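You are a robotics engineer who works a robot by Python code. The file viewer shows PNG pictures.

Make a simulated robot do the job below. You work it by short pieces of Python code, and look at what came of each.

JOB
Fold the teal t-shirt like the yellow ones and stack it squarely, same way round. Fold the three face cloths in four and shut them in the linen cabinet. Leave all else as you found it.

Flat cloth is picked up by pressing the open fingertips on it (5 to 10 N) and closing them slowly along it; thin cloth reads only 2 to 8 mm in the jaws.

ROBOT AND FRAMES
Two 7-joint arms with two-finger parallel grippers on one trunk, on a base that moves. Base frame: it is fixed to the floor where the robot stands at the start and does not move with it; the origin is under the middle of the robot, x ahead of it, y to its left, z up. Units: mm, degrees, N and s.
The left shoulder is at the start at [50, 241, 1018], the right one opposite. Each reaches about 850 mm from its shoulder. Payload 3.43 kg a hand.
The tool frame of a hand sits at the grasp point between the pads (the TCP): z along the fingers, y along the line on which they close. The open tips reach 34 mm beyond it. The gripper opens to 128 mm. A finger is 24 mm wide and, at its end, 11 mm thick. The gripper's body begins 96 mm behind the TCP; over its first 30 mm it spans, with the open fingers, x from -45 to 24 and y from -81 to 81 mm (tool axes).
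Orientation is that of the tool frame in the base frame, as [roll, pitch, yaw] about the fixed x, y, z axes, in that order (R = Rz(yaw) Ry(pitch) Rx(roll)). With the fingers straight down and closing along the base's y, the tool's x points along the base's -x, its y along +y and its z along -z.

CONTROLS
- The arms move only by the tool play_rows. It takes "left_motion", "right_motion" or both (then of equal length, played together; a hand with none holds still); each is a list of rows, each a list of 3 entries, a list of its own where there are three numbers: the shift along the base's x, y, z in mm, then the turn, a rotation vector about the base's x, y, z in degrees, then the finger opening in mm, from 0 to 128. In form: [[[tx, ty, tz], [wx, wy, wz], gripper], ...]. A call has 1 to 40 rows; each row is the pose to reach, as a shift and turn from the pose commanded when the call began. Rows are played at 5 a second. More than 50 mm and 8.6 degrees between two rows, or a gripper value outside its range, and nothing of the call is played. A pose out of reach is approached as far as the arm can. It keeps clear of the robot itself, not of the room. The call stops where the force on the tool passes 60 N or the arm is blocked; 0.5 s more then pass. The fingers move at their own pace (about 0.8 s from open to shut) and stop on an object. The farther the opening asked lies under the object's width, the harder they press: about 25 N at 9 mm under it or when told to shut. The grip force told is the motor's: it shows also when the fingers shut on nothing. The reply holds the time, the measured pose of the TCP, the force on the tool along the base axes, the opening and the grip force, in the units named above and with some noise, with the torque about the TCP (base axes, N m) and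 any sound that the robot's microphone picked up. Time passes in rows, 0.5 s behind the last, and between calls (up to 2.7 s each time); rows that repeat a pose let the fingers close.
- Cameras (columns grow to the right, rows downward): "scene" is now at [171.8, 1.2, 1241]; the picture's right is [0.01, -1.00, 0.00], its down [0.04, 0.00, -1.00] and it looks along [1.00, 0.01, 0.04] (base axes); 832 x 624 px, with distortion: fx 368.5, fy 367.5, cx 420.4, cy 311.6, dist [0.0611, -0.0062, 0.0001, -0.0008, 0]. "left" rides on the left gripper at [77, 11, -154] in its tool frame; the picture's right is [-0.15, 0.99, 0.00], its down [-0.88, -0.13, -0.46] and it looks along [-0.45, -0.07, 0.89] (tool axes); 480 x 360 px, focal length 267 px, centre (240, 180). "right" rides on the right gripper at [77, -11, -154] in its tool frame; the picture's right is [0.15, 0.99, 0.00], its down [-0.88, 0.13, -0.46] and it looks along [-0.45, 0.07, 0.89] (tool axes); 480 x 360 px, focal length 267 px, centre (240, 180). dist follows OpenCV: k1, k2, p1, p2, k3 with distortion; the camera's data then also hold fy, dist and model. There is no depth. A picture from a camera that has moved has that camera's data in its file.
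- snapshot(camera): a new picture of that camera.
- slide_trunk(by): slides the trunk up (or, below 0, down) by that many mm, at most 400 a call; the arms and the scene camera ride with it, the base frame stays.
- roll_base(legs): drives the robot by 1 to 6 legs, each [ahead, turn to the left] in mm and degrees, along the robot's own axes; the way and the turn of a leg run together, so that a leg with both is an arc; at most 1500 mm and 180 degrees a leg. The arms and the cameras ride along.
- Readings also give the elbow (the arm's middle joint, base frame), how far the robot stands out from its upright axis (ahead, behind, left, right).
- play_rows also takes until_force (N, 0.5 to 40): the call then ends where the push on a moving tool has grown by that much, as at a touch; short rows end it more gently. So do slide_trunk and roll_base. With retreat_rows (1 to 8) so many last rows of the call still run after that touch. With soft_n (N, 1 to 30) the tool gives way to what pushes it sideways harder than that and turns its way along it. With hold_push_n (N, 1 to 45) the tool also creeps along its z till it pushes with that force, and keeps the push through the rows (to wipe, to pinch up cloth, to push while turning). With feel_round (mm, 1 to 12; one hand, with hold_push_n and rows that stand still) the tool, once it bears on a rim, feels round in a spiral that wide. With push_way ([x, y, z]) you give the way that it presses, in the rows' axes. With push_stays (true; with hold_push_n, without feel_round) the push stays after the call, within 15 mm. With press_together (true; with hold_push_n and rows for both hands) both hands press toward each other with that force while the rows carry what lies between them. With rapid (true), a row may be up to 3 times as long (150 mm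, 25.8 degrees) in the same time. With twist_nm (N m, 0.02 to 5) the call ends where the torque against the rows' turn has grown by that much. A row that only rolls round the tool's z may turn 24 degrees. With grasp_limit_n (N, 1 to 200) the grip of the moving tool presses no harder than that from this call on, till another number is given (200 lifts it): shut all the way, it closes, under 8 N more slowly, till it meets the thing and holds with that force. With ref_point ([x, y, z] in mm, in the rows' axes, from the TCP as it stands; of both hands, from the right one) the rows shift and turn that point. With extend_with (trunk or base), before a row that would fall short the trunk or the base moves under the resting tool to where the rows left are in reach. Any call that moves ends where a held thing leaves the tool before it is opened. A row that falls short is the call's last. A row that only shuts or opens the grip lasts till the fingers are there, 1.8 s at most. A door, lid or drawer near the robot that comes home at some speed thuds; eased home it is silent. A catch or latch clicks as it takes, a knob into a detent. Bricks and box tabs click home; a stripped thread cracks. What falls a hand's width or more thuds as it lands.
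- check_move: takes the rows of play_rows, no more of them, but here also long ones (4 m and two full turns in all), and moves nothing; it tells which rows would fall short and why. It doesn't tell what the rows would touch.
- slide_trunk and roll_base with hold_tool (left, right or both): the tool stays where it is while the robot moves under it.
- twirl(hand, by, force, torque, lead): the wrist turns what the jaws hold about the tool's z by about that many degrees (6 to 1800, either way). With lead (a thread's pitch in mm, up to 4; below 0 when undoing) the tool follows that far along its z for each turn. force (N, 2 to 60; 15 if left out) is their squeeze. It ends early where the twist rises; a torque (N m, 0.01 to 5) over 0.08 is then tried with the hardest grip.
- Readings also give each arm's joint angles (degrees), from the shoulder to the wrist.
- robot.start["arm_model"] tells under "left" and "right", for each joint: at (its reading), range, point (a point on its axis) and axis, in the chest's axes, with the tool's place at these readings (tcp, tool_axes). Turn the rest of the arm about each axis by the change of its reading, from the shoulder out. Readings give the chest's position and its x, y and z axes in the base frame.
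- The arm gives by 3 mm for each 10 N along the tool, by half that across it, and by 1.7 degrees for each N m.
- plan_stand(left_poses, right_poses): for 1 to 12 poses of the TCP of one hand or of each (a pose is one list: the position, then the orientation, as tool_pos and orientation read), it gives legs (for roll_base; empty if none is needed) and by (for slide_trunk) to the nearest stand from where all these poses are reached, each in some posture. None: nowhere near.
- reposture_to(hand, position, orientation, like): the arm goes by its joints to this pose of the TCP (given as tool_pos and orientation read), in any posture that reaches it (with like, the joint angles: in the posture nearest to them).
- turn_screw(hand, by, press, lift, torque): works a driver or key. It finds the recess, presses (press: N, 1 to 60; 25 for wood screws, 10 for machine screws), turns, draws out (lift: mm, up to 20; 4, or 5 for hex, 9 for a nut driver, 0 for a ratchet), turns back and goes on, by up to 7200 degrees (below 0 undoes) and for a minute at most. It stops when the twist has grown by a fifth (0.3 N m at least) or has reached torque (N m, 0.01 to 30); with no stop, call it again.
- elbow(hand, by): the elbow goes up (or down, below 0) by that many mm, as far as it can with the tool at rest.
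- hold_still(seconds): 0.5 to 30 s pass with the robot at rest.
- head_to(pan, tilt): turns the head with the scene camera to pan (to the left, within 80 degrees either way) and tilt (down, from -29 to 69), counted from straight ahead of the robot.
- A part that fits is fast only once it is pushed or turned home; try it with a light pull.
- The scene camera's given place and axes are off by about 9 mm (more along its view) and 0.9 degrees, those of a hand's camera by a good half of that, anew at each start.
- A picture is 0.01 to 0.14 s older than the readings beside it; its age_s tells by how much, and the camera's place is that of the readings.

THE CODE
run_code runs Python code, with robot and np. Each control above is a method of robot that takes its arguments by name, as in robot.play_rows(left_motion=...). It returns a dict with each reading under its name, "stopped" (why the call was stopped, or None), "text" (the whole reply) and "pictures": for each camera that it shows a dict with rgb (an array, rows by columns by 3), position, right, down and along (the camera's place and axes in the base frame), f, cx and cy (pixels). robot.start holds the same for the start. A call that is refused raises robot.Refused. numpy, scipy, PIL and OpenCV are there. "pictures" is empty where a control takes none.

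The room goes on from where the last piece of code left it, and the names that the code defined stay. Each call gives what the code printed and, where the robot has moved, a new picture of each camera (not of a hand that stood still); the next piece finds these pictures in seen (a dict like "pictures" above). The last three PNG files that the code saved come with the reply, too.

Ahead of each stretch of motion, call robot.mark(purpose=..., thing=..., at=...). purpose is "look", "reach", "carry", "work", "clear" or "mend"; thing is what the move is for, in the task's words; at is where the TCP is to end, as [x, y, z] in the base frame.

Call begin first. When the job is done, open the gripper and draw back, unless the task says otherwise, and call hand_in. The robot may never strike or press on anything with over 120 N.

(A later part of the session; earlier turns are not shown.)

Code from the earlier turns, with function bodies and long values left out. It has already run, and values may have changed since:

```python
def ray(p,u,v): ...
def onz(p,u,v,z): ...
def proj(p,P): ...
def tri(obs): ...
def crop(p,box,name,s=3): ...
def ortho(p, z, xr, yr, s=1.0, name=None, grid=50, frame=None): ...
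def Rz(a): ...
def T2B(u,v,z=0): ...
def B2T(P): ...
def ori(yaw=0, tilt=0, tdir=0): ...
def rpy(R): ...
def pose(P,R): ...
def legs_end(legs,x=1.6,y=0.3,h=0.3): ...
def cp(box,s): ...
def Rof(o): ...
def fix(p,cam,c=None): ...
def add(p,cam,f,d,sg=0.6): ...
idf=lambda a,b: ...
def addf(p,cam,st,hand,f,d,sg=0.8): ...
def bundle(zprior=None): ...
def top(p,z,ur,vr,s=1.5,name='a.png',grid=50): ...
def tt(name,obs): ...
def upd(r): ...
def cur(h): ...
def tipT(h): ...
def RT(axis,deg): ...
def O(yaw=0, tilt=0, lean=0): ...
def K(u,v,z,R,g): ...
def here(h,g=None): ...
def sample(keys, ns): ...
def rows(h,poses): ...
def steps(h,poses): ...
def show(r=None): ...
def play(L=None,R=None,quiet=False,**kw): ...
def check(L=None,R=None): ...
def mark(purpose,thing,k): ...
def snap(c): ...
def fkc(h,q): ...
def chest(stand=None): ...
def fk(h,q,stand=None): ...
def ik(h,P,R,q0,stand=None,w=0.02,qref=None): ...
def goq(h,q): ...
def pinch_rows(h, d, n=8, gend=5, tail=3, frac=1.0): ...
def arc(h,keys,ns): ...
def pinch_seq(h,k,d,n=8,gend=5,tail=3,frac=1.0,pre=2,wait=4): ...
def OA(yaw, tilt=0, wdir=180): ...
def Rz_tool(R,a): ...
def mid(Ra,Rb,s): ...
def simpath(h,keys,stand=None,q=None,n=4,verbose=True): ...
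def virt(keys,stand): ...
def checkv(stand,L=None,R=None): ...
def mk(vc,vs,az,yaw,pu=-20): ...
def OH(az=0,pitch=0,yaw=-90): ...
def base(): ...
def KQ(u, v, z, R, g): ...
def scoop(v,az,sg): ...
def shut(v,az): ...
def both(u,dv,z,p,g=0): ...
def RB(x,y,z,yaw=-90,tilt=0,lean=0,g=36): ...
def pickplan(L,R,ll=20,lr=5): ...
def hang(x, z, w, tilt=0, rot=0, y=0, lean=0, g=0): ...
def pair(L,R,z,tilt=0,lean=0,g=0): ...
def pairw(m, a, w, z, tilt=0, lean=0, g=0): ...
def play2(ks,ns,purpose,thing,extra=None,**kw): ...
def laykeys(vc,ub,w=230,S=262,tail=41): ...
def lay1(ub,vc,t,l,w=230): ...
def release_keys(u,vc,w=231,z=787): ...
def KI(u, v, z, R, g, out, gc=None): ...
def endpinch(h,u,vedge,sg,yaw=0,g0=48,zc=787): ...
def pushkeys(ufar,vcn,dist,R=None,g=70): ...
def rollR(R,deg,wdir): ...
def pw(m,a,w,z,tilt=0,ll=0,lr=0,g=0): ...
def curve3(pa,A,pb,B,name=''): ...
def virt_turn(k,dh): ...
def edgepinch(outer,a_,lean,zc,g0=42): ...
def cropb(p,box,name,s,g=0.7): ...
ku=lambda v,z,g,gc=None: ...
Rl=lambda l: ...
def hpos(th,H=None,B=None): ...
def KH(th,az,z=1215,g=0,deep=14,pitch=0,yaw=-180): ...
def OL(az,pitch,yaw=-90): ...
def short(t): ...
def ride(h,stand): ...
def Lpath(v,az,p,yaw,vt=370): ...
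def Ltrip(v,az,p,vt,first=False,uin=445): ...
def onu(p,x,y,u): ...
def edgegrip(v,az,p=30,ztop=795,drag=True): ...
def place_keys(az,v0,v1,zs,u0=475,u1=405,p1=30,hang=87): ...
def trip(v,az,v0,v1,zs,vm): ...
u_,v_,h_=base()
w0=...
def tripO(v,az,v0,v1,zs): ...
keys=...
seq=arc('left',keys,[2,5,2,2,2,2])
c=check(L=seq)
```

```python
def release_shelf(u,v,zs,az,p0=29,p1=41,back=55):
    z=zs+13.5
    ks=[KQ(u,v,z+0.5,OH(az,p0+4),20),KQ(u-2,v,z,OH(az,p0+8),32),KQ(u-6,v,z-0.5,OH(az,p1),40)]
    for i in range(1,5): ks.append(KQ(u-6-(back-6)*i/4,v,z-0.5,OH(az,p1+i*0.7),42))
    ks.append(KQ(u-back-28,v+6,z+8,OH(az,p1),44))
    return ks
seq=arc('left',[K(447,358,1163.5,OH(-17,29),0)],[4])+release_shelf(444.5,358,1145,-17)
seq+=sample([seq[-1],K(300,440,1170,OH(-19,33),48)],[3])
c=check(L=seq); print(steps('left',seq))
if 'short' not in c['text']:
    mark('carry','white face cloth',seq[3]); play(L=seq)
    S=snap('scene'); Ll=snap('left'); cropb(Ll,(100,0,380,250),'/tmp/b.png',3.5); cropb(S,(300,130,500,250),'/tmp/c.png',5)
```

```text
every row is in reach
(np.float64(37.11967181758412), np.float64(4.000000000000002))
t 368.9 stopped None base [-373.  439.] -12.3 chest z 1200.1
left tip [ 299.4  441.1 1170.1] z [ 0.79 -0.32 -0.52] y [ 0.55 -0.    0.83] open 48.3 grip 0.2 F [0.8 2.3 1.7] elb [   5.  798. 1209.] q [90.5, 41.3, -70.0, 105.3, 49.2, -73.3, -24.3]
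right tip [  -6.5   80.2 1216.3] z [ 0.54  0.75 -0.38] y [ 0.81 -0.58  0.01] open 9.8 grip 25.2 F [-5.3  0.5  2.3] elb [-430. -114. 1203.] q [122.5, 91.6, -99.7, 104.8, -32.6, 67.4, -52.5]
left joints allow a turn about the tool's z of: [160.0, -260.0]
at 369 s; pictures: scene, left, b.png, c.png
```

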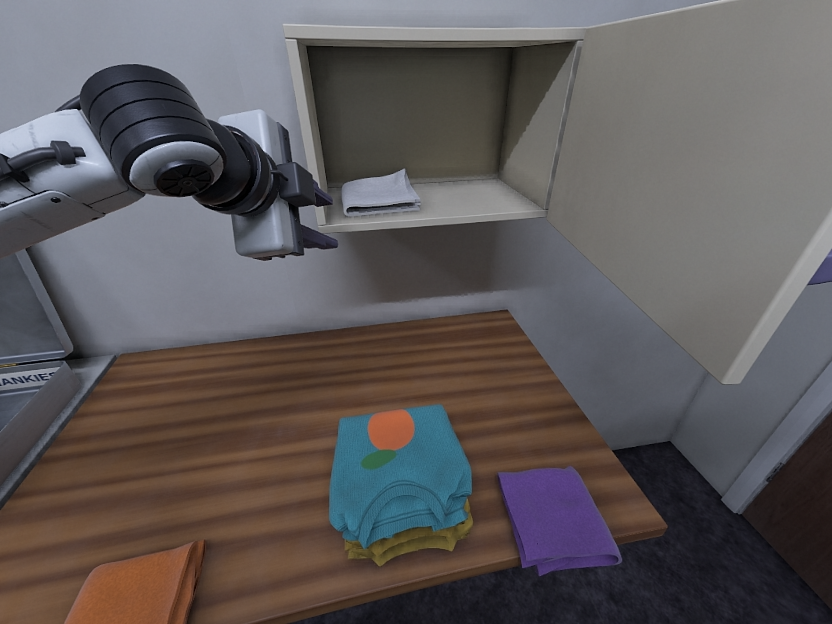

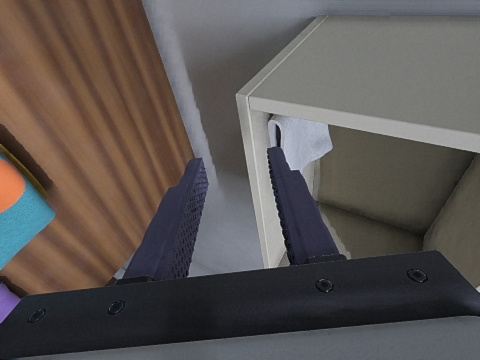

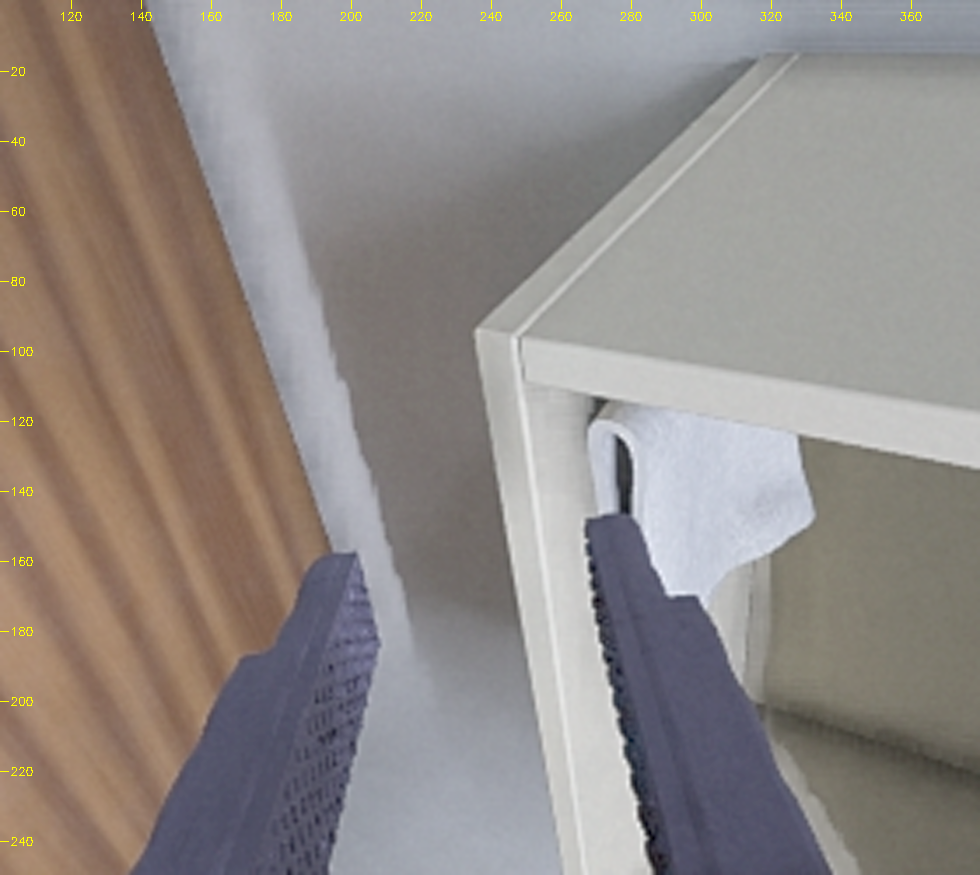

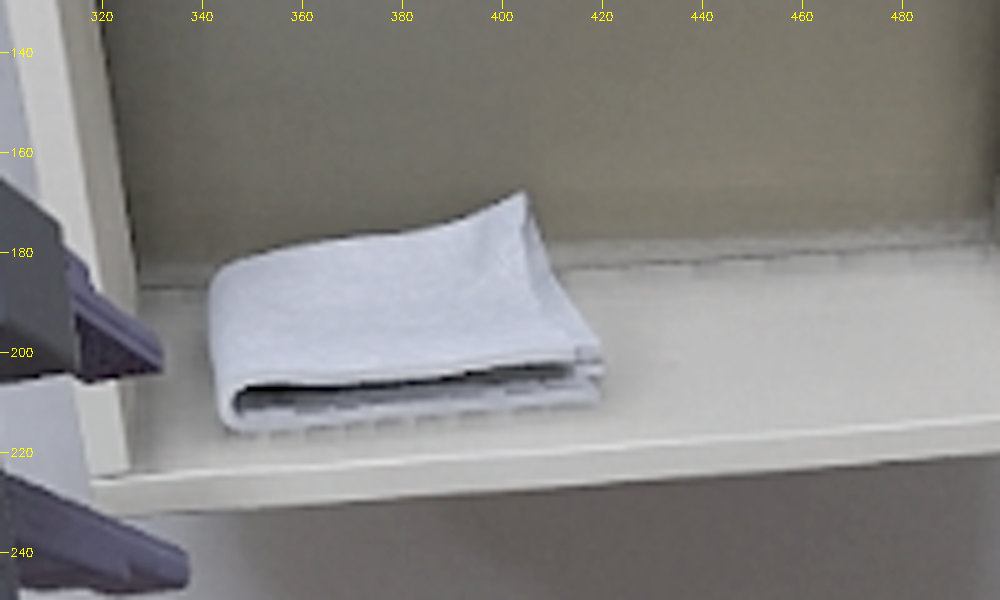

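```python
vO=712
app,cl=edgegrip(vO,-20)
way=[K(240,570,1085,OH(-20,28),48),K(130,vO-10,910,OH(-20,26),48),K(-10,vO+14,845,OH(-20,30),48)]
seq=arc('left',way+app,[4,6,4,2,1,2])+cl
liftO=[K(20,vO,855,OH(-20,20),0),K(130,vO-30,935,OH(-20,8),0),K(235,520,1100,OH(-20,3),0),K(270,380,1265,OH(-20,0),0)]
c=check(L=seq+liftO); print(steps('left',seq),len(seq))
if 'short' not in c['text'] and steps('left',seq)[0]<50:
    mark('reach','orange face cloth',seq[-1]); play(L=seq)
    S=snap('scene'); Ll=snap('left'); crop(Ll,(100,20,380,250),'/tmp/b.png',3.5)
```

```text
every row is in reach
(np.float64(44.71219582427862), np.float64(1.40946905577041)) 27
t 374.8 stopped None base [-373.  439.] -12.3 chest z 1199.8
left tip [ -2.3 711.5 791.3] z [ 0.82 -0.34 -0.47] y [ 0.49 -0.    0.87] open 10.7 grip 24.3 F [1.4 3.7 3. ] elb [-202.  964. 1170.] q [35.3, 87.7, -121.5, 124.6, -76.7, -59.7, 58.8]
right tip [  -6.4   80.  1216.4] z [ 0.54  0.75 -0.38] y [ 0.81 -0.58  0.01] open 9.8 grip 25.6 F [-5.2  1.   2.3] elb [-430. -114. 1203.] q [122.5, 91.6, -99.7, 104.8, -32.6, 67.4, -52.4]
left joints allow a turn about the tool's z of: [230.0, -110.0]
at 375 s; pictures: scene, left, b.png
```

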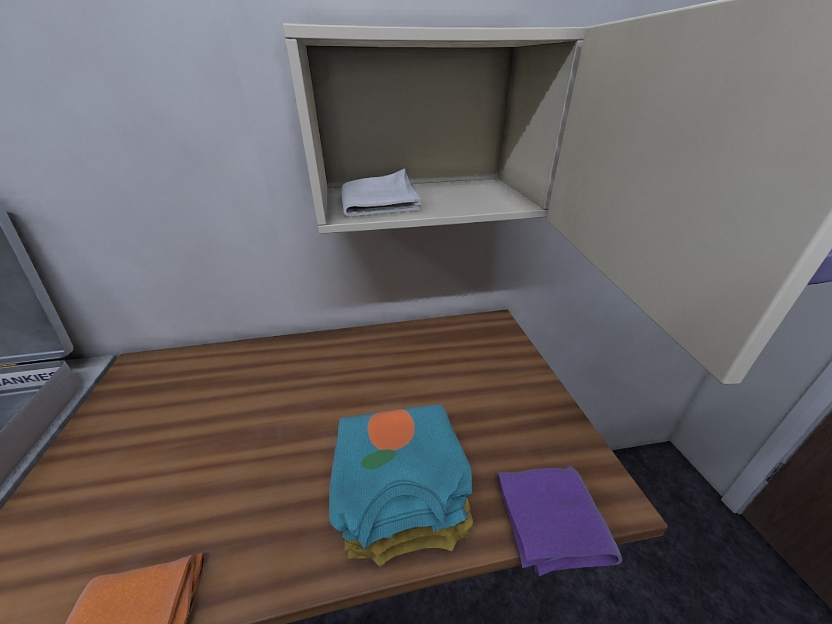

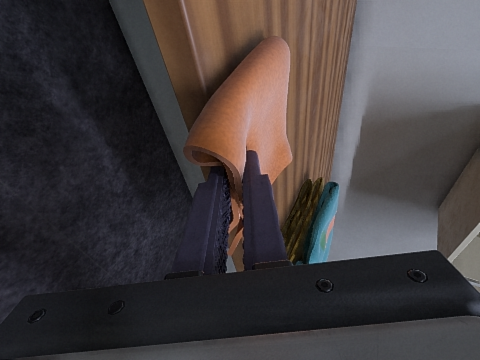

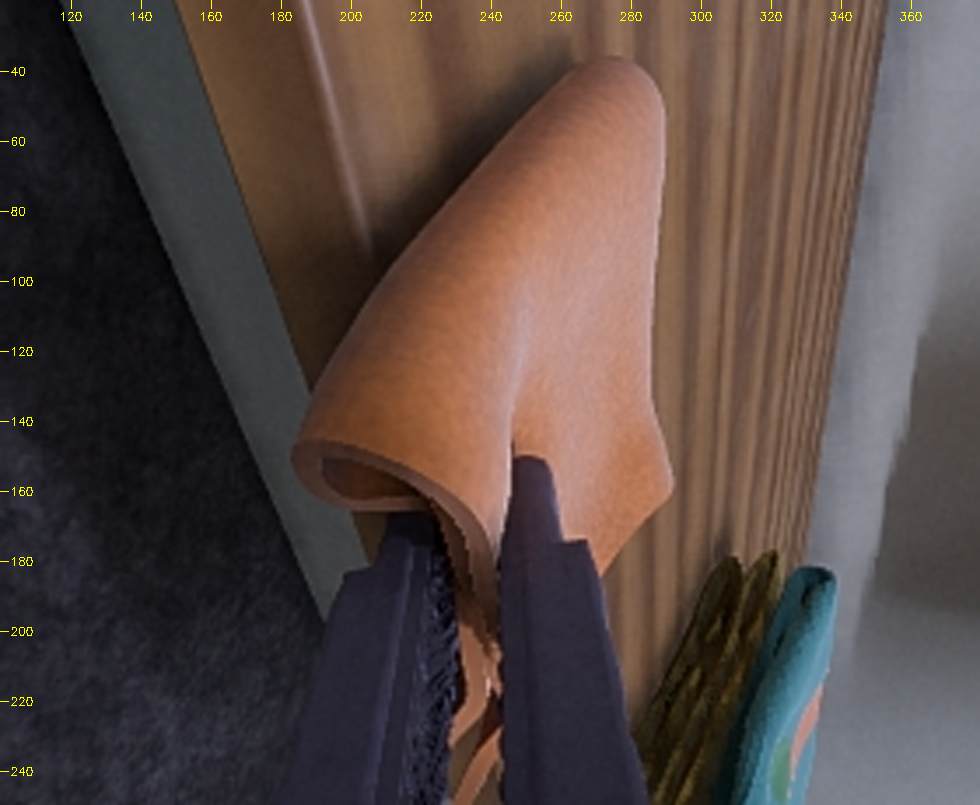

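```python
seq=arc('left',liftO,[3,4,7,6])
c=check(L=seq); print(steps('left',seq))
if 'short' not in c['text'] and steps('left',seq)[0]<50:
    mark('carry','orange face cloth',K(445,346,1182,OH(-20,30),0)); play(L=seq)
    S=snap('scene'); Ll=snap('left'); cropb(Ll,(40,0,380,250),'/tmp/b.png',3); cropb(S,(280,80,480,260),'/tmp/c.png',5)
u_,v_,h_=base()
def tripP(az,v0,v1):
    app,cl=edgegrip(172,az)
    return [K(300,380,1190,OH(az,33),48),K(150,280,1020,OH(az,35),48),K(-10,195,845,OH(az,30),48),app[0],app[1],cl[-1],K(20,180,860,OH(az,20),0),K(130,230,1000,OH(az,8),0),K(280,260,1246,OH(az,0),0),K(490,v0,1246,OH(az,0),0),K(415,v1,1164,OH(az,29),0),K(445,v1,1164,OH(az,29),0),K(440,v1,1175,OH(az,41),40)]
for legs in ([[0,0]],[[22,-3]],[[15,-5]],[[30,-3]]):
    x,y,hh=legs_end(legs,u_,v_,h_); stand=(x,y,hh,1200)
    oo=[K(515,296,1266,OH(-15,0),0),K(445,346,1183,OH(-18,29),0),K(440,346,1195,OH(-18,39),40)]
    print(np.round(stand))
    for az in (-30,-38): print('  ',az,short(checkv(stand,oo+tripP(az,240,222),None))[:200])
    a=virt([KH(t,20+38*t/82,z=1222,deep=17,pitch=22) for t in (82,60,40,20,0)],stand)
    print('  door',short(robot.check_move(left_motion=rows('left',[virt([K(220,720,1080,OH(-15,30),48)],stand)[0]]*5),right_motion=rows('right',a))['text'])[:200])
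```

```text
every row is in reach
(np.float64(38.62306138413891), np.float64(3.2218760446208967))
t 379.4 stopped None base [-373.  439.] -12.3 chest z 1198.9
left tip [ 269.1  379.6 1265.4] z [ 0.94 -0.35 -0.  ] y [0. 0. 1.] open 10.3 grip 23.8 F [3.4 3.4 1.4] elb [  17.  769. 1214.] q [92.6, 35.6, -79.8, 116.6, 10.3, -73.8, -9.9]
right tip [  -6.5   80.1 1216.4] z [ 0.54  0.75 -0.38] y [ 0.81 -0.58  0.01] open 9.8 grip 25.2 F [-5.4  1.   1.5] elb [-429. -114. 1202.] q [122.6, 91.5, -99.6, 104.7, -32.5, 67.5, -52.4]
left joints allow a turn about the tool's z of: [220.0, -220.0]
[-373.  439.  -12. 1200.]
   -30 left hand short: row 7, 16 (row 7: the arm would meet the robot's body; short by 22.0 mm and 0.0 degrees; no clear posture reaches the last pose from here; it does with the base 100.0 mm ahead and 0.0
   -38 left hand short: row 14, 16 (row 14: joint 3 at its end (1 is at the shoulder); short by 40.0 mm and 11.0 degrees; no clear posture reaches the last pose from here; it does with the base 100.0 mm ahea
  door every row is in reach
[-352.  434.  -15. 1200.]
   -30 left hand short: row 6, 7, 8 (row 6: the arm would meet the robot's body; short by 16.0 mm and 0.0 degrees; another posture of the arm reaches the last pose)
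   -38 left hand short: row 7, 8 (row 7: the arm would meet the robot's body; short by 36.0 mm and 0.0 degrees; another posture of the arm reaches the last pose)
  door every row is in reach
[-359.  435.  -17. 1200.]
   -30 left hand short: row 7, 8 (row 7: the arm would meet the robot's body; short by 35.0 mm and 0.0 degrees; another posture of the arm reaches the last pose)
   -38 left hand short: row 7 (row 7: the arm would meet the robot's body; short by 22.0 mm and 0.0 degrees; another posture of the arm reaches the last pose)
  door every row is in reach
[-344.  432.  -15. 1200.]
   -30 left hand short: row 6, 7, 8, 9, 10 (row 6: the arm would meet the robot's body; short by 30.0 mm and 1.0 degrees; another posture of the arm reaches the last pose)
   -38 left hand short: row 6, 7, 8 (row 6: the arm would meet the robot's body; short by 15.0 mm and 0.0 degrees; another posture of the arm reaches the last pose)
  door every row is in reach
at 380 s; pictures: scene, left, b.png, c.png
```

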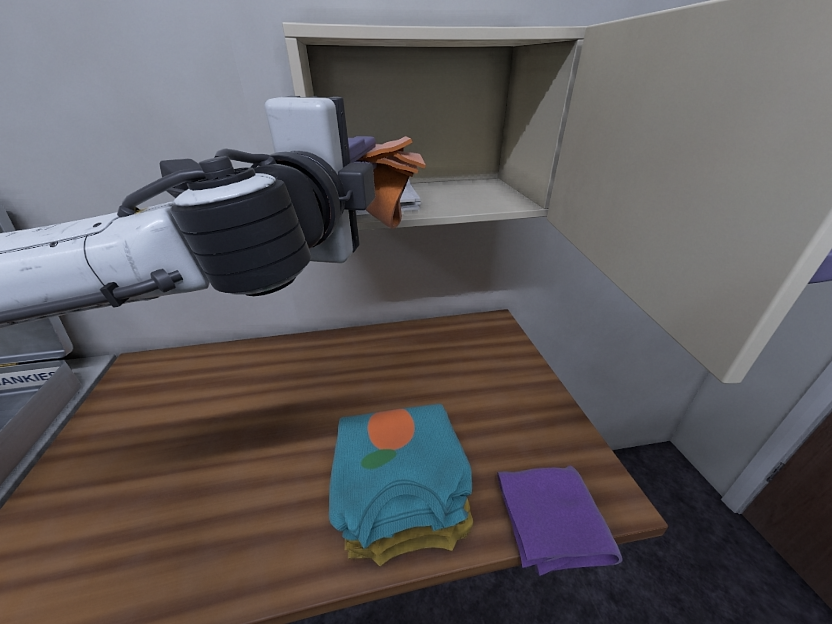

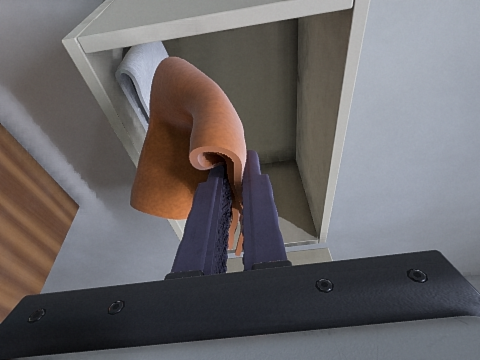

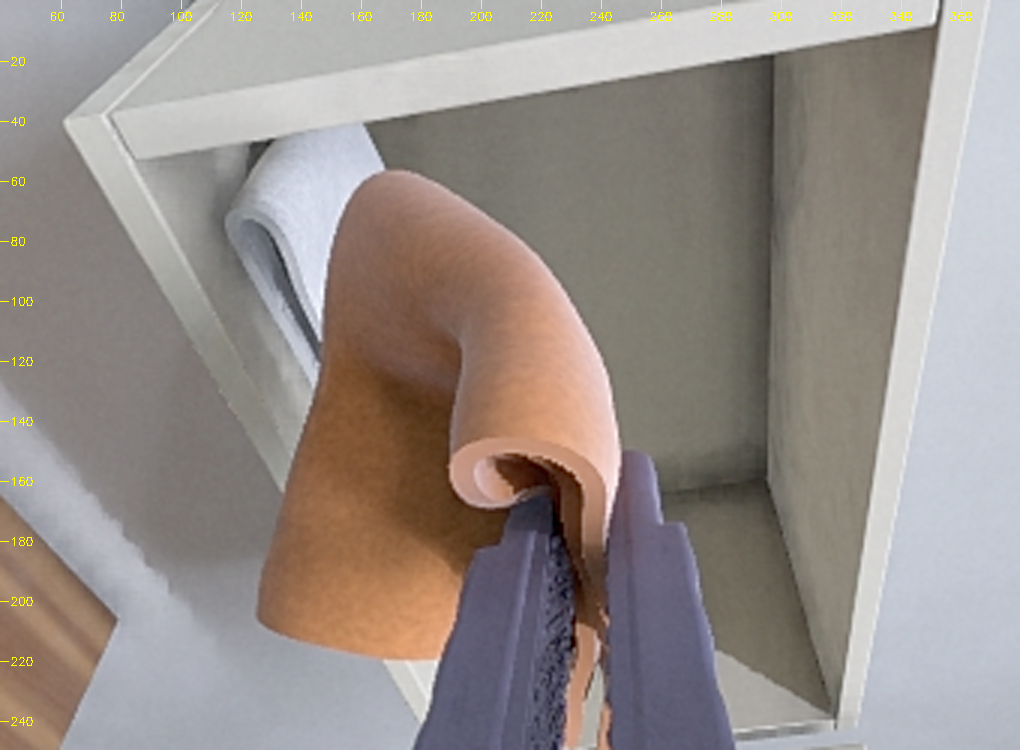

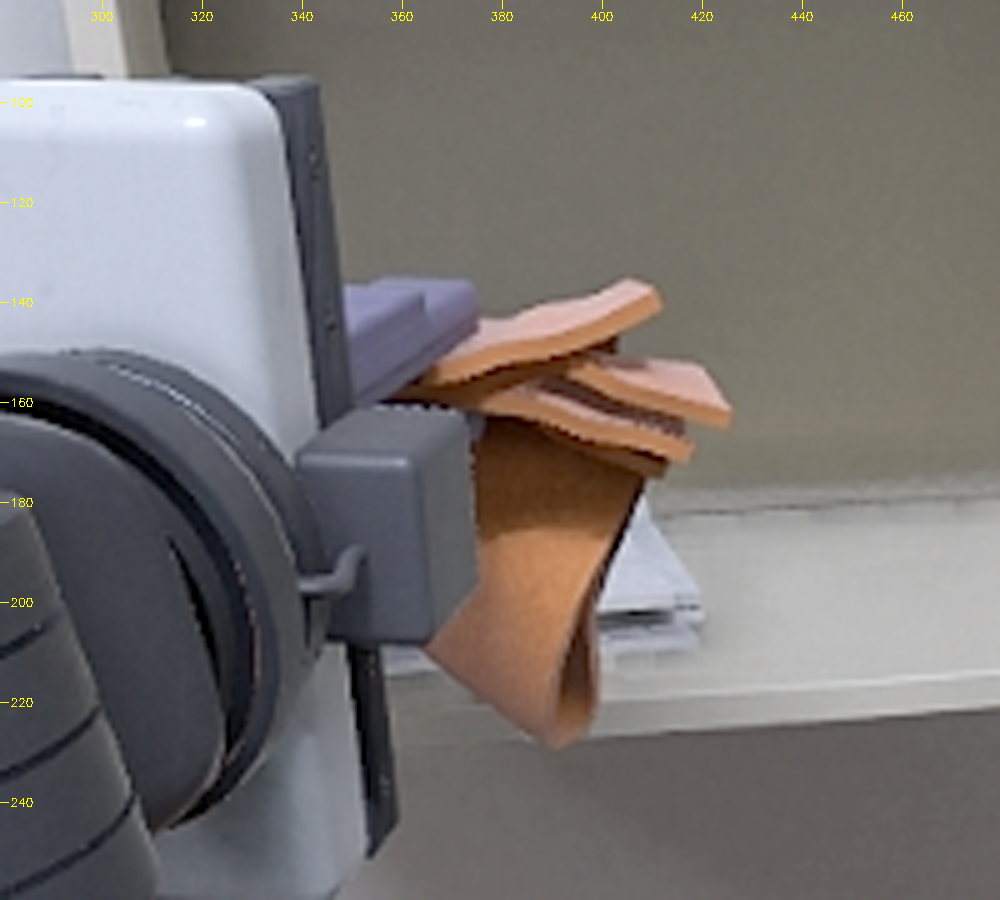

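```python
tt('lowest',[(S,391,229),(Ll,126,206)]); tt('lowest2',[(S,388,226),(Ll,128,209)])
Sw=S
for px in ((171,57),(149,110)):
    o,w_=ray(Ll,*px); print(px,[ (B2T(o+w_*t).round(0),proj(S,o+w_*t).round(0)) for t in (190,220,250)])
for px,z in (((346,216),1146),((420,210),1146),((347,206),1165),((405,168.5),1182),((344,183),1166)): print(px,B2T(onz(S,*px,z)).round(0))
def tripP(az,v0,v1,p=30):
    app,cl=edgegrip(172,az,p)
    return [K(300,380,1190,OH(az,33),48),K(150,280,1020,OH(az,35),48),K(-10,195,845,OH(az,p),48),app[0],app[1],cl[-1],K(20,176,835,OH(az,p),0),K(90,190,910,OH(az,p-6),0),K(200,225,1060,OH(az,12),0),K(290,250,1246,OH(az,0),0),K(490,v0,1246,OH(az,0),0),K(415,v1,1164,OH(az,29),0),K(445,v1,1164,OH(az,29),0),K(440,v1,1175,OH(az,41),40)]
for legs in ([[22,-3]],[[15,-5]],[[18,-6]],[[8,-8]]):
    x,y,hh=legs_end(legs,u_,v_,h_); stand=(x,y,hh,1200); print(np.round(stand))
    for az,p in ((-30,30),(-30,36),(-38,30),(-38,36)): print('  ',az,p,short(checkv(stand,oo+tripP(az,240,222,p),None))[:130])
```

```text
lowest [ 266.3  354.6 1166.4] [1.0, 1.0]
lowest2 [ 258.6  359.6 1173.1] [0.2, 0.2]
(171, 57) [(array([ 296.,  458., 1238.]), array([[305., 172.]])), (array([ 323.,  447., 1231.]), array([[315., 172.]])), (array([ 351.,  437., 1224.]), array([[324., 172.]]))]
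(149, 110) [(array([ 278.,  434., 1217.]), array([[326., 191.]])), (array([ 302.,  420., 1207.]), array([[338., 193.]])), (array([ 327.,  406., 1197.]), array([[349., 195.]]))]
(346, 216) [ 387.  413. 1146.]
(420, 210) [ 393.  289. 1146.]
(347, 206) [ 379.  410. 1165.]
(405, 168.5) [ 534.  290. 1182.]
(344, 183) [ 512.  410. 1166.]
[-352.  434.  -15. 1200.]
   -30 30 left hand short: row 6, 7, 8 (row 6: the arm would meet the robot's body; short by 16.0 mm and 0.0 degrees; another posture of the
   -30 36 left hand short: row 7, 8 (row 7: the arm would meet the robot's body; short by 29.0 mm and 0.0 degrees; another posture of the ar
   -38 30 left hand short: row 7, 8 (row 7: the arm would meet the robot's body; short by 36.0 mm and 0.0 degrees; another posture of the ar
   -38 36 left hand short: row 7, 8 (row 7: the arm would meet the robot's body; short by 18.0 mm and 0.0 degrees; another posture of the ar
[-359.  435.  -17. 1200.]
   -30 30 left hand short: row 7, 8 (row 7: the arm would meet the robot's body; short by 35.0 mm and 0.0 degrees; another posture of the ar
   -30 36 left hand short: row 7, 8 (row 7: the arm would meet the robot's body; short by 14.0 mm and 0.0 degrees; another posture of the ar
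   -38 30 left hand short: row 7 (row 7: the arm would meet the robot's body; short by 22.0 mm and 0.0 degrees; another posture of the arm r
   -38 36 left hand short: row 7 (row 7: the arm would meet the robot's body; short by 6.0 mm and 0.0 degrees; another posture of the arm re
[-356.  434.  -18. 1200.]
   -30 30 left hand short: row 6, 7, 8 (row 6: the arm would meet the robot's body; short by 4.0 mm and 0.0 degrees; another posture of the 
   -30 36 left hand short: row 7, 8 (row 7: the arm would meet the robot's body; short by 17.0 mm and 0.0 degrees; another posture of the ar
   -38 30 left hand short: row 7 (row 7: the arm would meet the robot's body; short by 28.0 mm and 0.0 degrees; another posture of the arm r
   -38 36 left hand short: row 7 (row 7: the arm would meet the robot's body; short by 10.0 mm and 0.0 degrees; another posture of the arm r
[-366.  437.  -20. 1200.]
   -30 30 left hand short: row 7 (row 7: the arm would meet the robot's body; short by 20.0 mm and 0.0 degrees; another posture of the arm r
   -30 36 every row is in reach
   -38 30 every row is in reach
   -38 36 every row is in reach
at 380 s; pictures: scene
```

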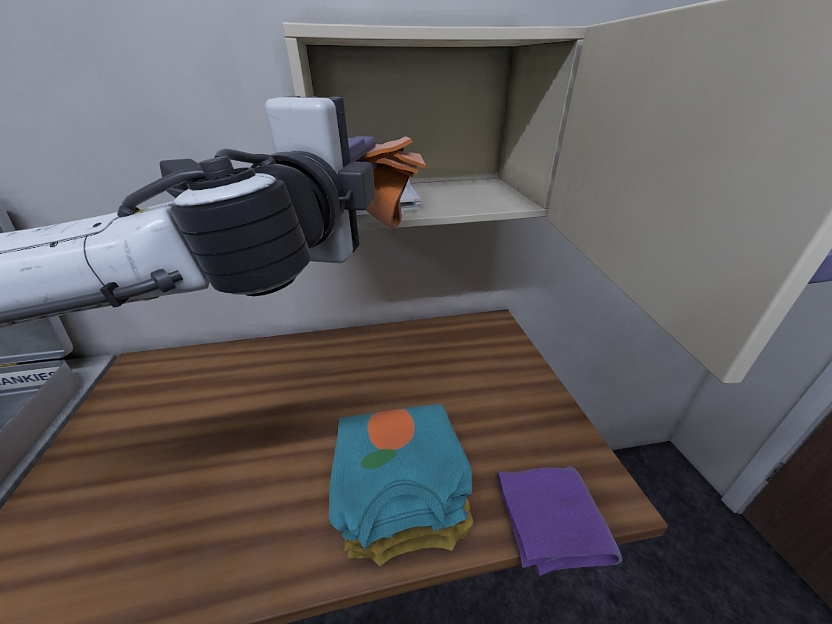

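```python
x,y,hh=legs_end([[8,-8]],u_,v_,h_); stand=(x,y,hh,1200)
a=virt([KH(t,20+38*t/82,z=1222,deep=17,pitch=22) for t in (82,60,40,20,0)],stand)
print('door',short(robot.check_move(left_motion=rows('left',[virt([K(240,720,1080,OH(-15,30),48)],stand)[0]]*5),right_motion=rows('right',a))['text'])[:200])
keys=[K(345,305,1283,OH(-20,0),0),K(515,318,1283,OH(-11,0),0),K(503,321,1258,OH(-12,4),0),K(480,329,1232,OH(-14,11),0),K(456,338,1207,OH(-16,20),0),K(435,347,1186.5,OH(-18,29),0)]
t=checkv(stand,keys+release_shelf(432.5,347,1168,-18),None); print(t)
if 'short' not in t:
    r=upd(robot.roll_base(legs=[[8,-8]],hold_tool='right')); show()
    seq=arc('left',keys,[3,5,2,2,2,2]); c=check(L=seq); print(steps('left',seq))
    if 'short' not in c['text']:
        mark('carry','orange face cloth',seq[-1]); play(L=seq)
        S=snap('scene'); Ll=snap('left'); cropb(Ll,(100,0,380,250),'/tmp/b.png',3.5); cropb(S,(220,120,420,250),'/tmp/c.png',5)
```

```text
door every row is in reach
every row is in reach
t 382.2 stopped None base [-368.  436.] -20.0 chest z 1199.0
left tip [ 261.5  288.4 1265.1] z [ 0.88 -0.47 -0.01] y [0.01 0.   1.  ] open 10.3 grip 23.7 F [ 2.2  1.5 -0.5] elb [  66.  708. 1212.] q [92.1, 35.4, -79.2, 116.6, 10.2, -74.2, -10.3]
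right tip [  -6.7   79.7 1216.3] z [ 0.55  0.75 -0.38] y [ 0.81 -0.59  0.01] open 9.8 grip 24.7 F [-2.8 -0.   2.3] elb [-442. -114. 1231.] q [117.8, 79.5, -99.8, 101.0, -27.4, 63.4, -57.5]
every row is in reach
(np.float64(44.33154137299241), np.float64(4.609549104266713))
t 385.9 stopped None base [-368.  436.] -20.0 chest z 1195.6
left tip [ 434.9  347.4 1186.8] z [ 0.83 -0.31 -0.46] y [ 0.48 -0.    0.88] open 10.3 grip 24.1 F [2.6 1.  0.9] elb [  70.  682. 1222.] q [94.4, 30.3, -75.6, 74.8, 44.2, -61.8, -30.9]
right tip [  -6.7   79.6 1216.3] z [ 0.55  0.75 -0.38] y [ 0.81 -0.59  0.01] open 9.8 grip 25.6 F [-3.   0.7 -0.9] elb [-441. -114. 1229.] q [118.1, 79.3, -99.5, 100.7, -27.4, 63.9, -57.1]
left joints allow a turn about the tool's z of: [160.0, -260.0]
at 386 s; pictures: scene, left, b.png, c.png
```

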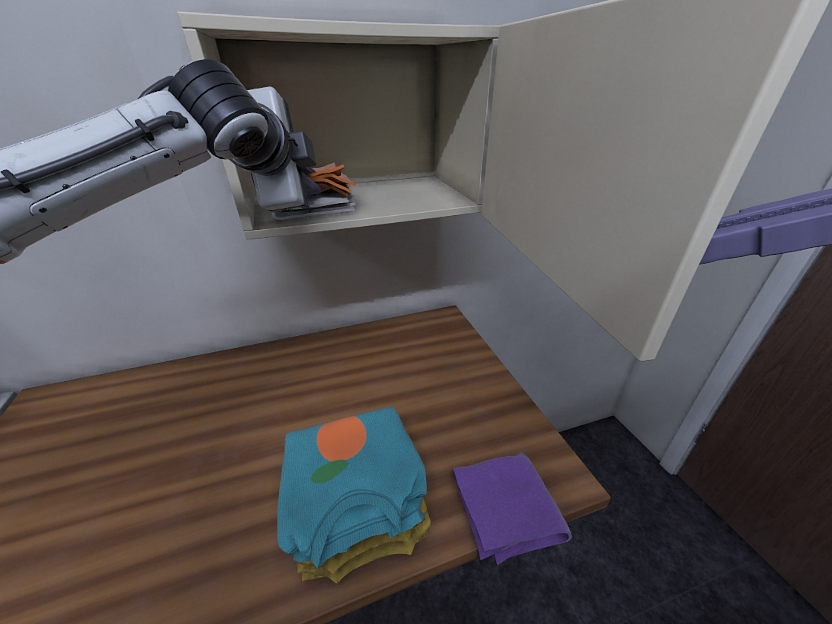

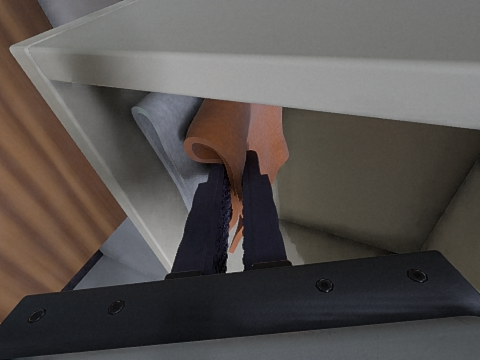

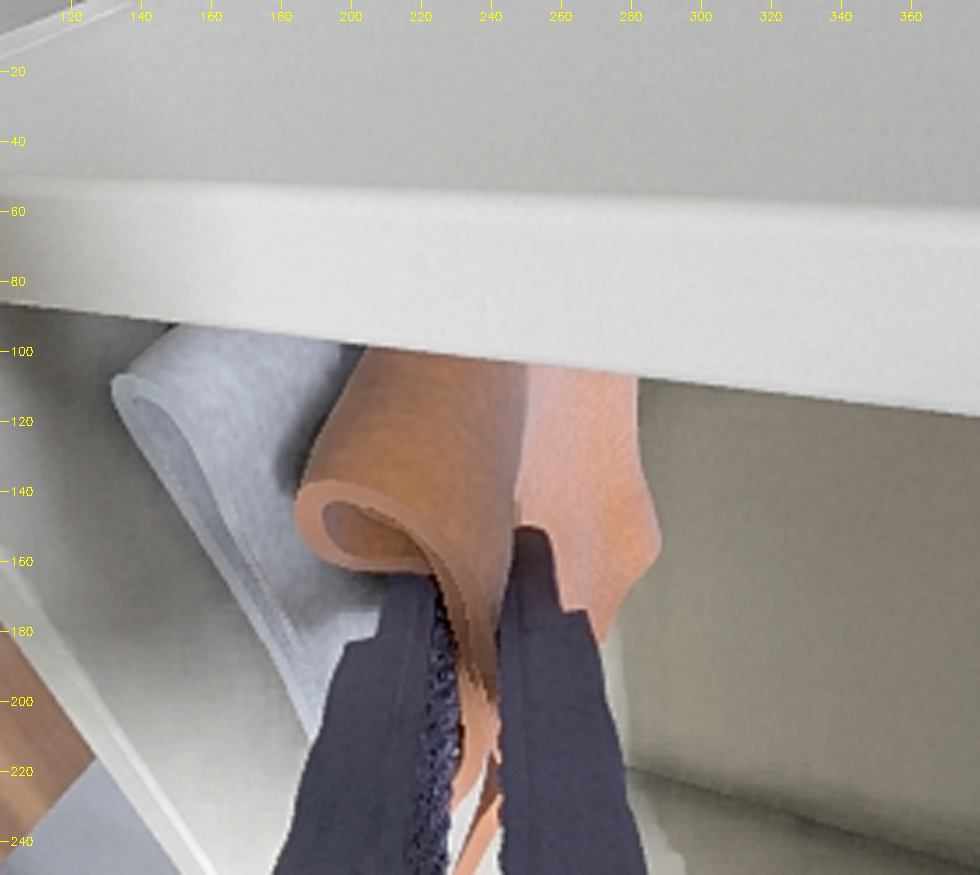

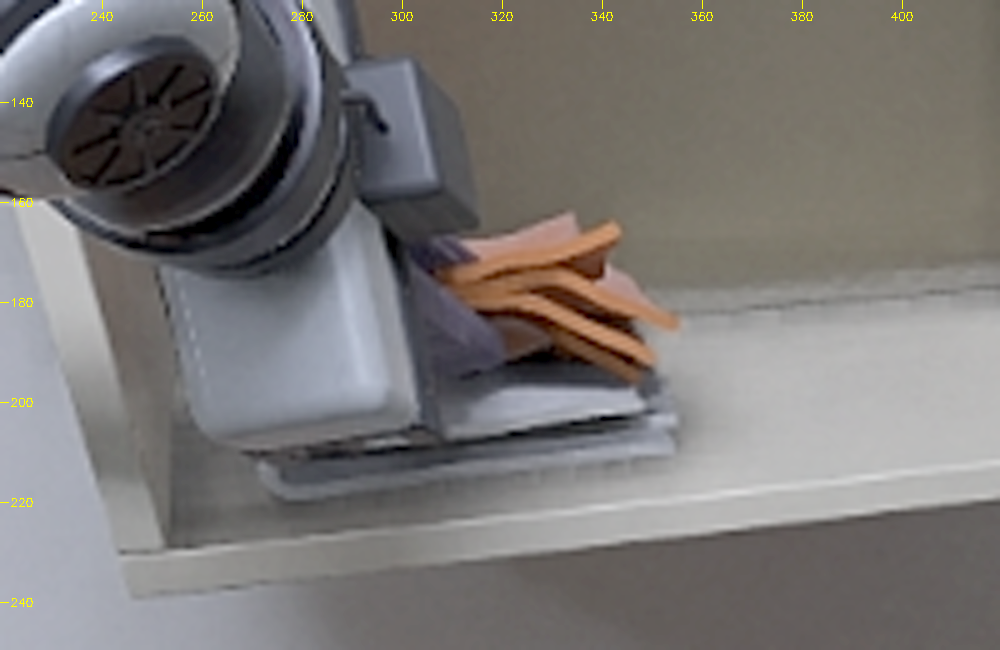

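```python
seq=release_shelf(432.5,347,1167,-18,back=58)
seq+=sample([seq[-1],K(270,330,1150,OH(-28,36),48)],[3])
c=check(L=seq); print(steps('left',seq))
if 'short' not in c['text']:
    mark('clear','orange face cloth',seq[-1]); play(L=seq)
    S=snap('scene'); Ll=snap('left'); cropb(Ll,(200,50,440,250),'/tmp/b.png',4); cropb(S,(220,120,420,250),'/tmp/c.png',5)
    top(S,788,(-70,140),(50,290),s=4,name='/tmp/a.png',grid=20)
```

```text
every row is in reach
(np.float64(36.56695808520649), np.float64(4.410589693987898))
t 388.6 stopped None base [-368.  436.] -20.0 chest z 1197.8
left tip [ 270.   329.7 1149.9] z [ 0.71 -0.47 -0.52] y [0.59 0.   0.81] open 46.4 grip 0.0 F [3.5 3.  2.1] elb [  58.  744. 1206.] q [90.5, 42.0, -73.0, 110.8, 48.3, -72.1, -13.6]
right tip [  -6.7   79.5 1216.3] z [ 0.55  0.75 -0.38] y [ 0.81 -0.59  0.01] open 9.8 grip 24.9 F [-3.   1.4 -1. ] elb [-441. -114. 1231.] q [117.9, 79.4, -99.7, 100.9, -27.4, 63.7, -57.4]
left joints allow a turn about the tool's z of: [200.0, -250.0]
at 389 s; pictures: scene, left, b.png, c.png, a.png
```

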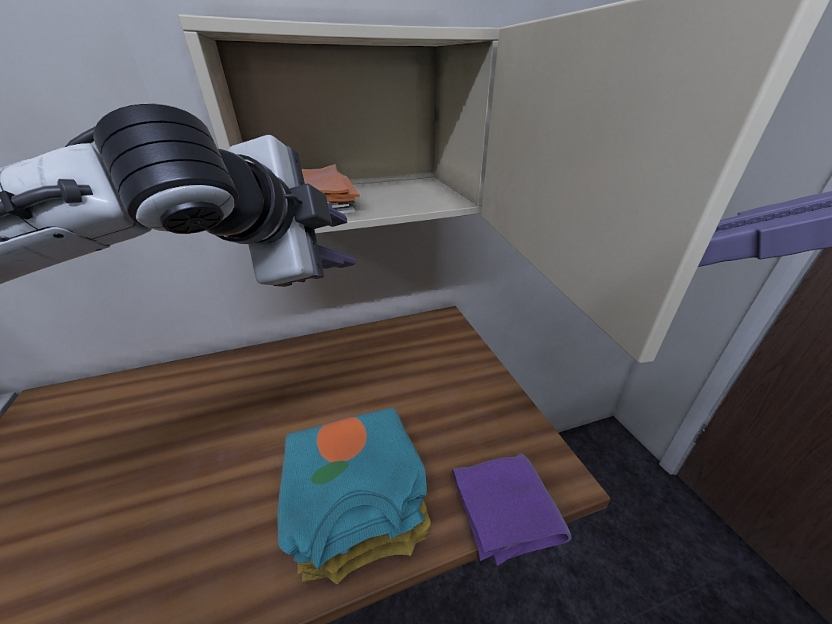

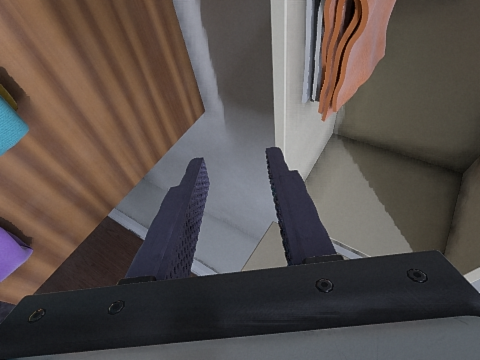

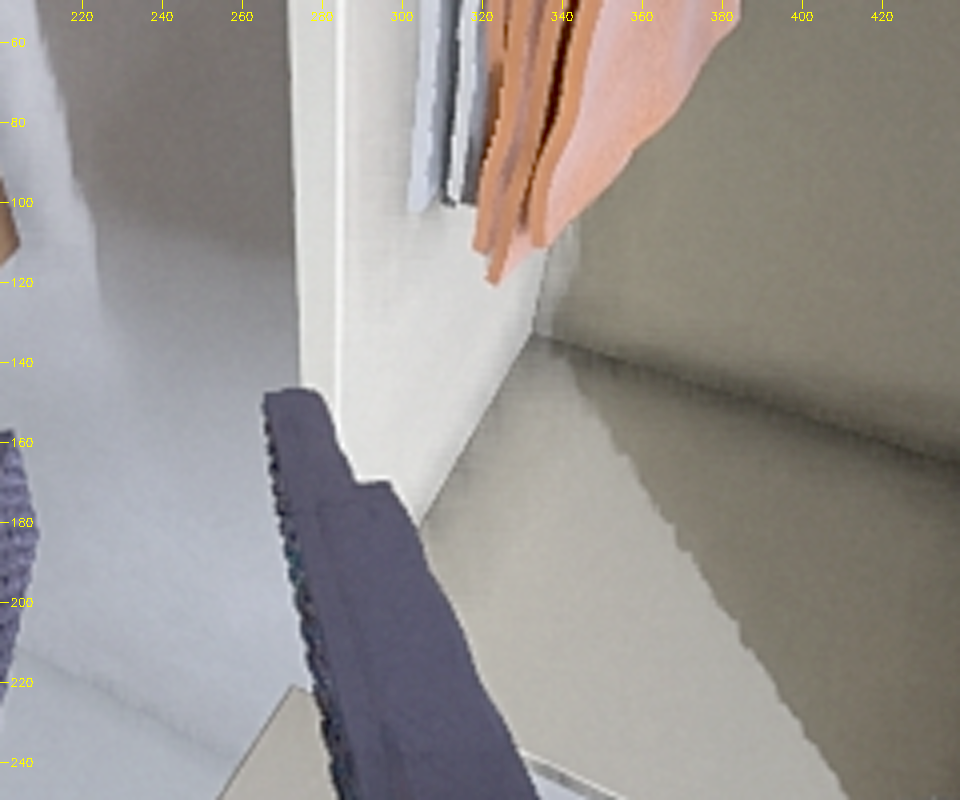

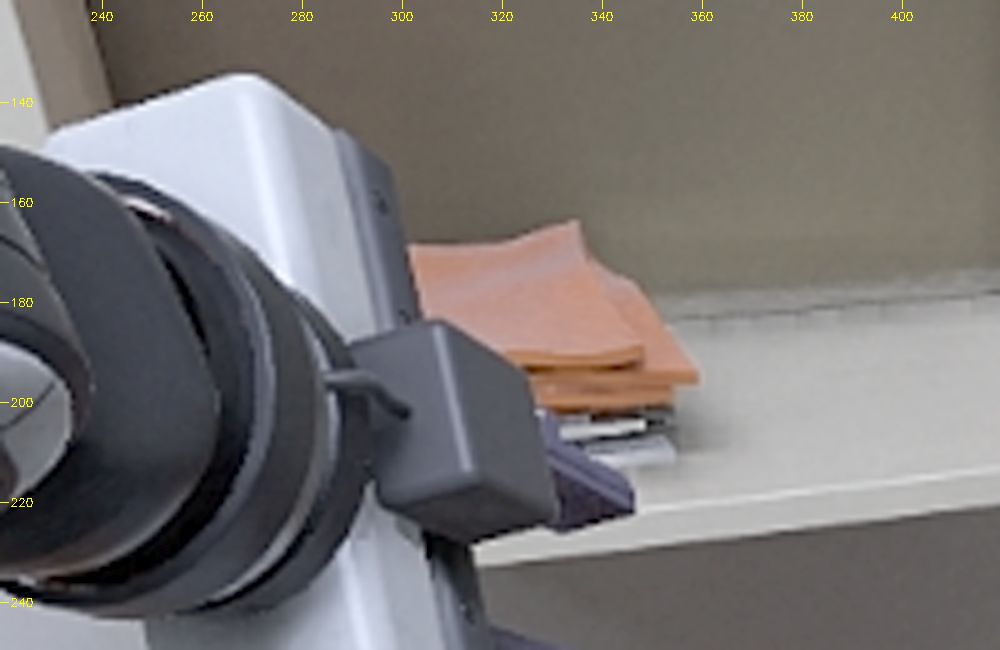

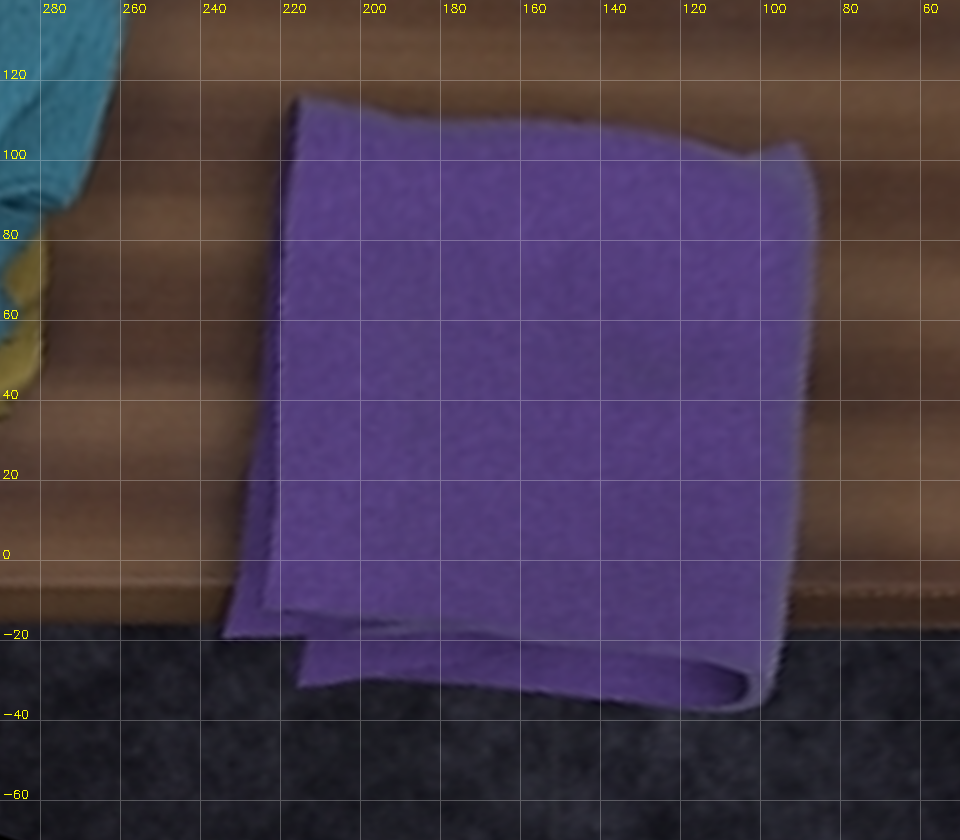

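```python
vP=160
def planP(az,p):
    app,cl=edgegrip(vP,az,p)
    way=[K(140,270,1000,OH(az,36),48),K(-5,vP+28,850,OH(az,p+1),48)]
    up=[K(20,vP+3,835,OH(az,p),0),K(90,180,910,OH(az,p-6),0),K(200,215,1070,OH(az,12),0),K(275,235,1265,OH(az,0),0)]
    put=[K(482,222,1272,OH(az,0),0),K(470,219,1240,OH(az,4),0),K(450,213,1212,OH(az,11),0),K(428,206,1186,OH(az,20),0),K(408,200,1164.5,OH(az,29),0)]
    rel=[K(440,199,1164.5,OH(az,29),0)]+release_shelf(437.5,199,1146,az,p1=39)
    return way,app,cl,up,put,rel
for az,p in ((-32,33),(-35,30),(-35,33),(-38,30)):
    way,app,cl,up,put,rel=planP(az,p)
    print(az,p,short(robot.check_move(left_motion=rows('left',way+app+cl[::3]+cl[-1:]+up+put+rel))['text']))
```

```text
-32 33 every row is in reach
-35 30 every row is in reach
-35 33 every row is in reach
-38 30 every row is in reach
at 389 s; pictures: scene
```

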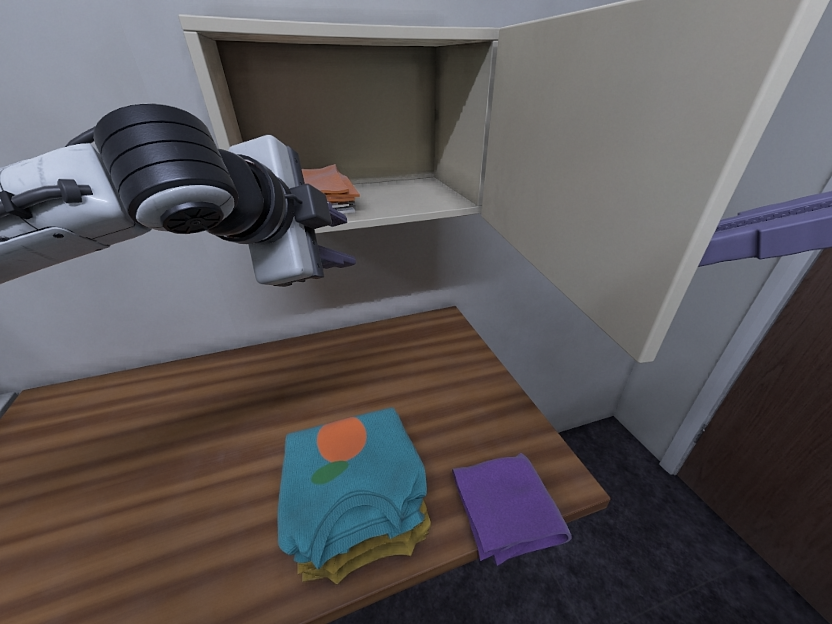

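```python
azP=-34
way,app,cl,up,put,rel=planP(azP,31)
seq=arc('left',way+app,[5,6,2,1,2])+cl
c=check(L=seq+up); print(steps('left',seq),len(seq))
if 'short' not in c['text'] and steps('left',seq)[0]<50:
    mark('reach','purple face cloth',seq[-1]); play(L=seq)
    S=snap('scene'); Ll=snap('left'); cropb(Ll,(100,20,380,250),'/tmp/b.png',3.5); cropb(S,(220,120,420,250),'/tmp/c.png',5)
```

```text
left hand would fall short: row 13 (row 13: the arm would meet the robot's body; short by 5.0 mm and 0.0 degrees; another posture of the arm reaches the last pose; with extend_with the robot looks for a place from which the rows are in reach)
(np.float64(42.91446945077223), np.float64(1.21878072562143)) 24
at 389 s; pictures: scene
```

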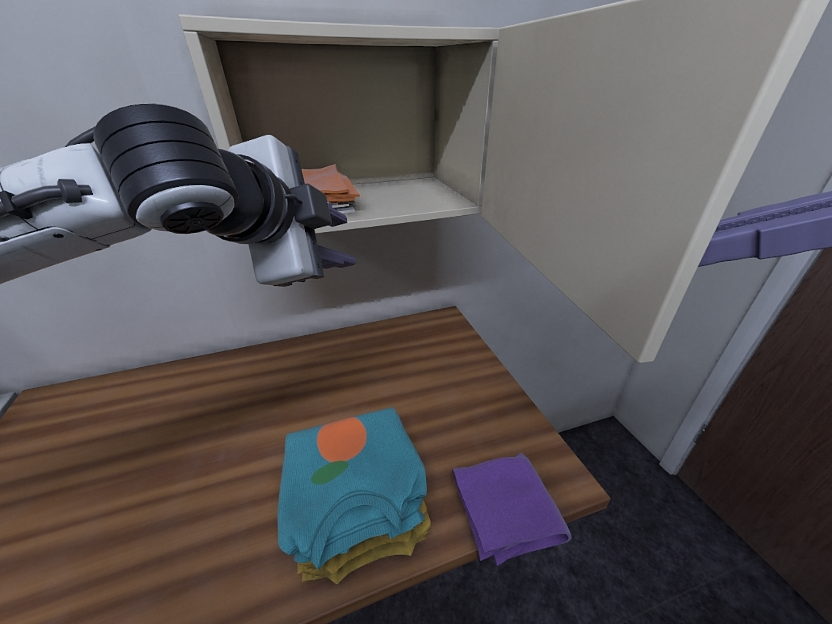

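```python
for azP,pP in ((-35,33),(-36,34),(-38,33)):
    way,app,cl,up,put,rel=planP(azP,pP)
    seq=arc('left',way+app,[5,6,2,1,2])+cl
    c=check(L=seq+up)
    if 'short' not in c['text']: break
print(azP,pP,steps('left',seq),len(seq))
if 'short' not in c['text'] and steps('left',seq)[0]<50:
    mark('reach','purple face cloth',seq[-1]); play(L=seq)
    S=snap('scene'); Ll=snap('left'); cropb(Ll,(100,20,380,250),'/tmp/b.png',3.5); cropb(S,(220,120,420,250),'/tmp/c.png',5)
```

```text
every row is in reach
-35 33 (np.float64(42.88552519177876), np.float64(1.4185512583589441)) 24
t 394.2 stopped None base [-368.  436.] -20.0 chest z 1198.3
left tip [ -3.6 159.3 791.7] z [ 0.68 -0.58 -0.44] y [ 0.54 -0.    0.84] open 10.0 grip 24.9 F [2.2 2.8 4.5] elb [-34. 564. 978.] q [45.9, 2.3, -107.3, 95.3, -21.3, -80.5, 27.1]
right tip [  -6.7   79.5 1216.2] z [ 0.54  0.75 -0.38] y [ 0.81 -0.59  0.01] open 9.8 grip 24.8 F [-2.9  0.8 -1.1] elb [-441. -114. 1231.] q [117.9, 79.4, -99.7, 100.9, -27.4, 63.7, -57.4]
left joints allow a turn about the tool's z of: [120.0, -130.0]
at 394 s; pictures: scene, left, b.png, c.png
```

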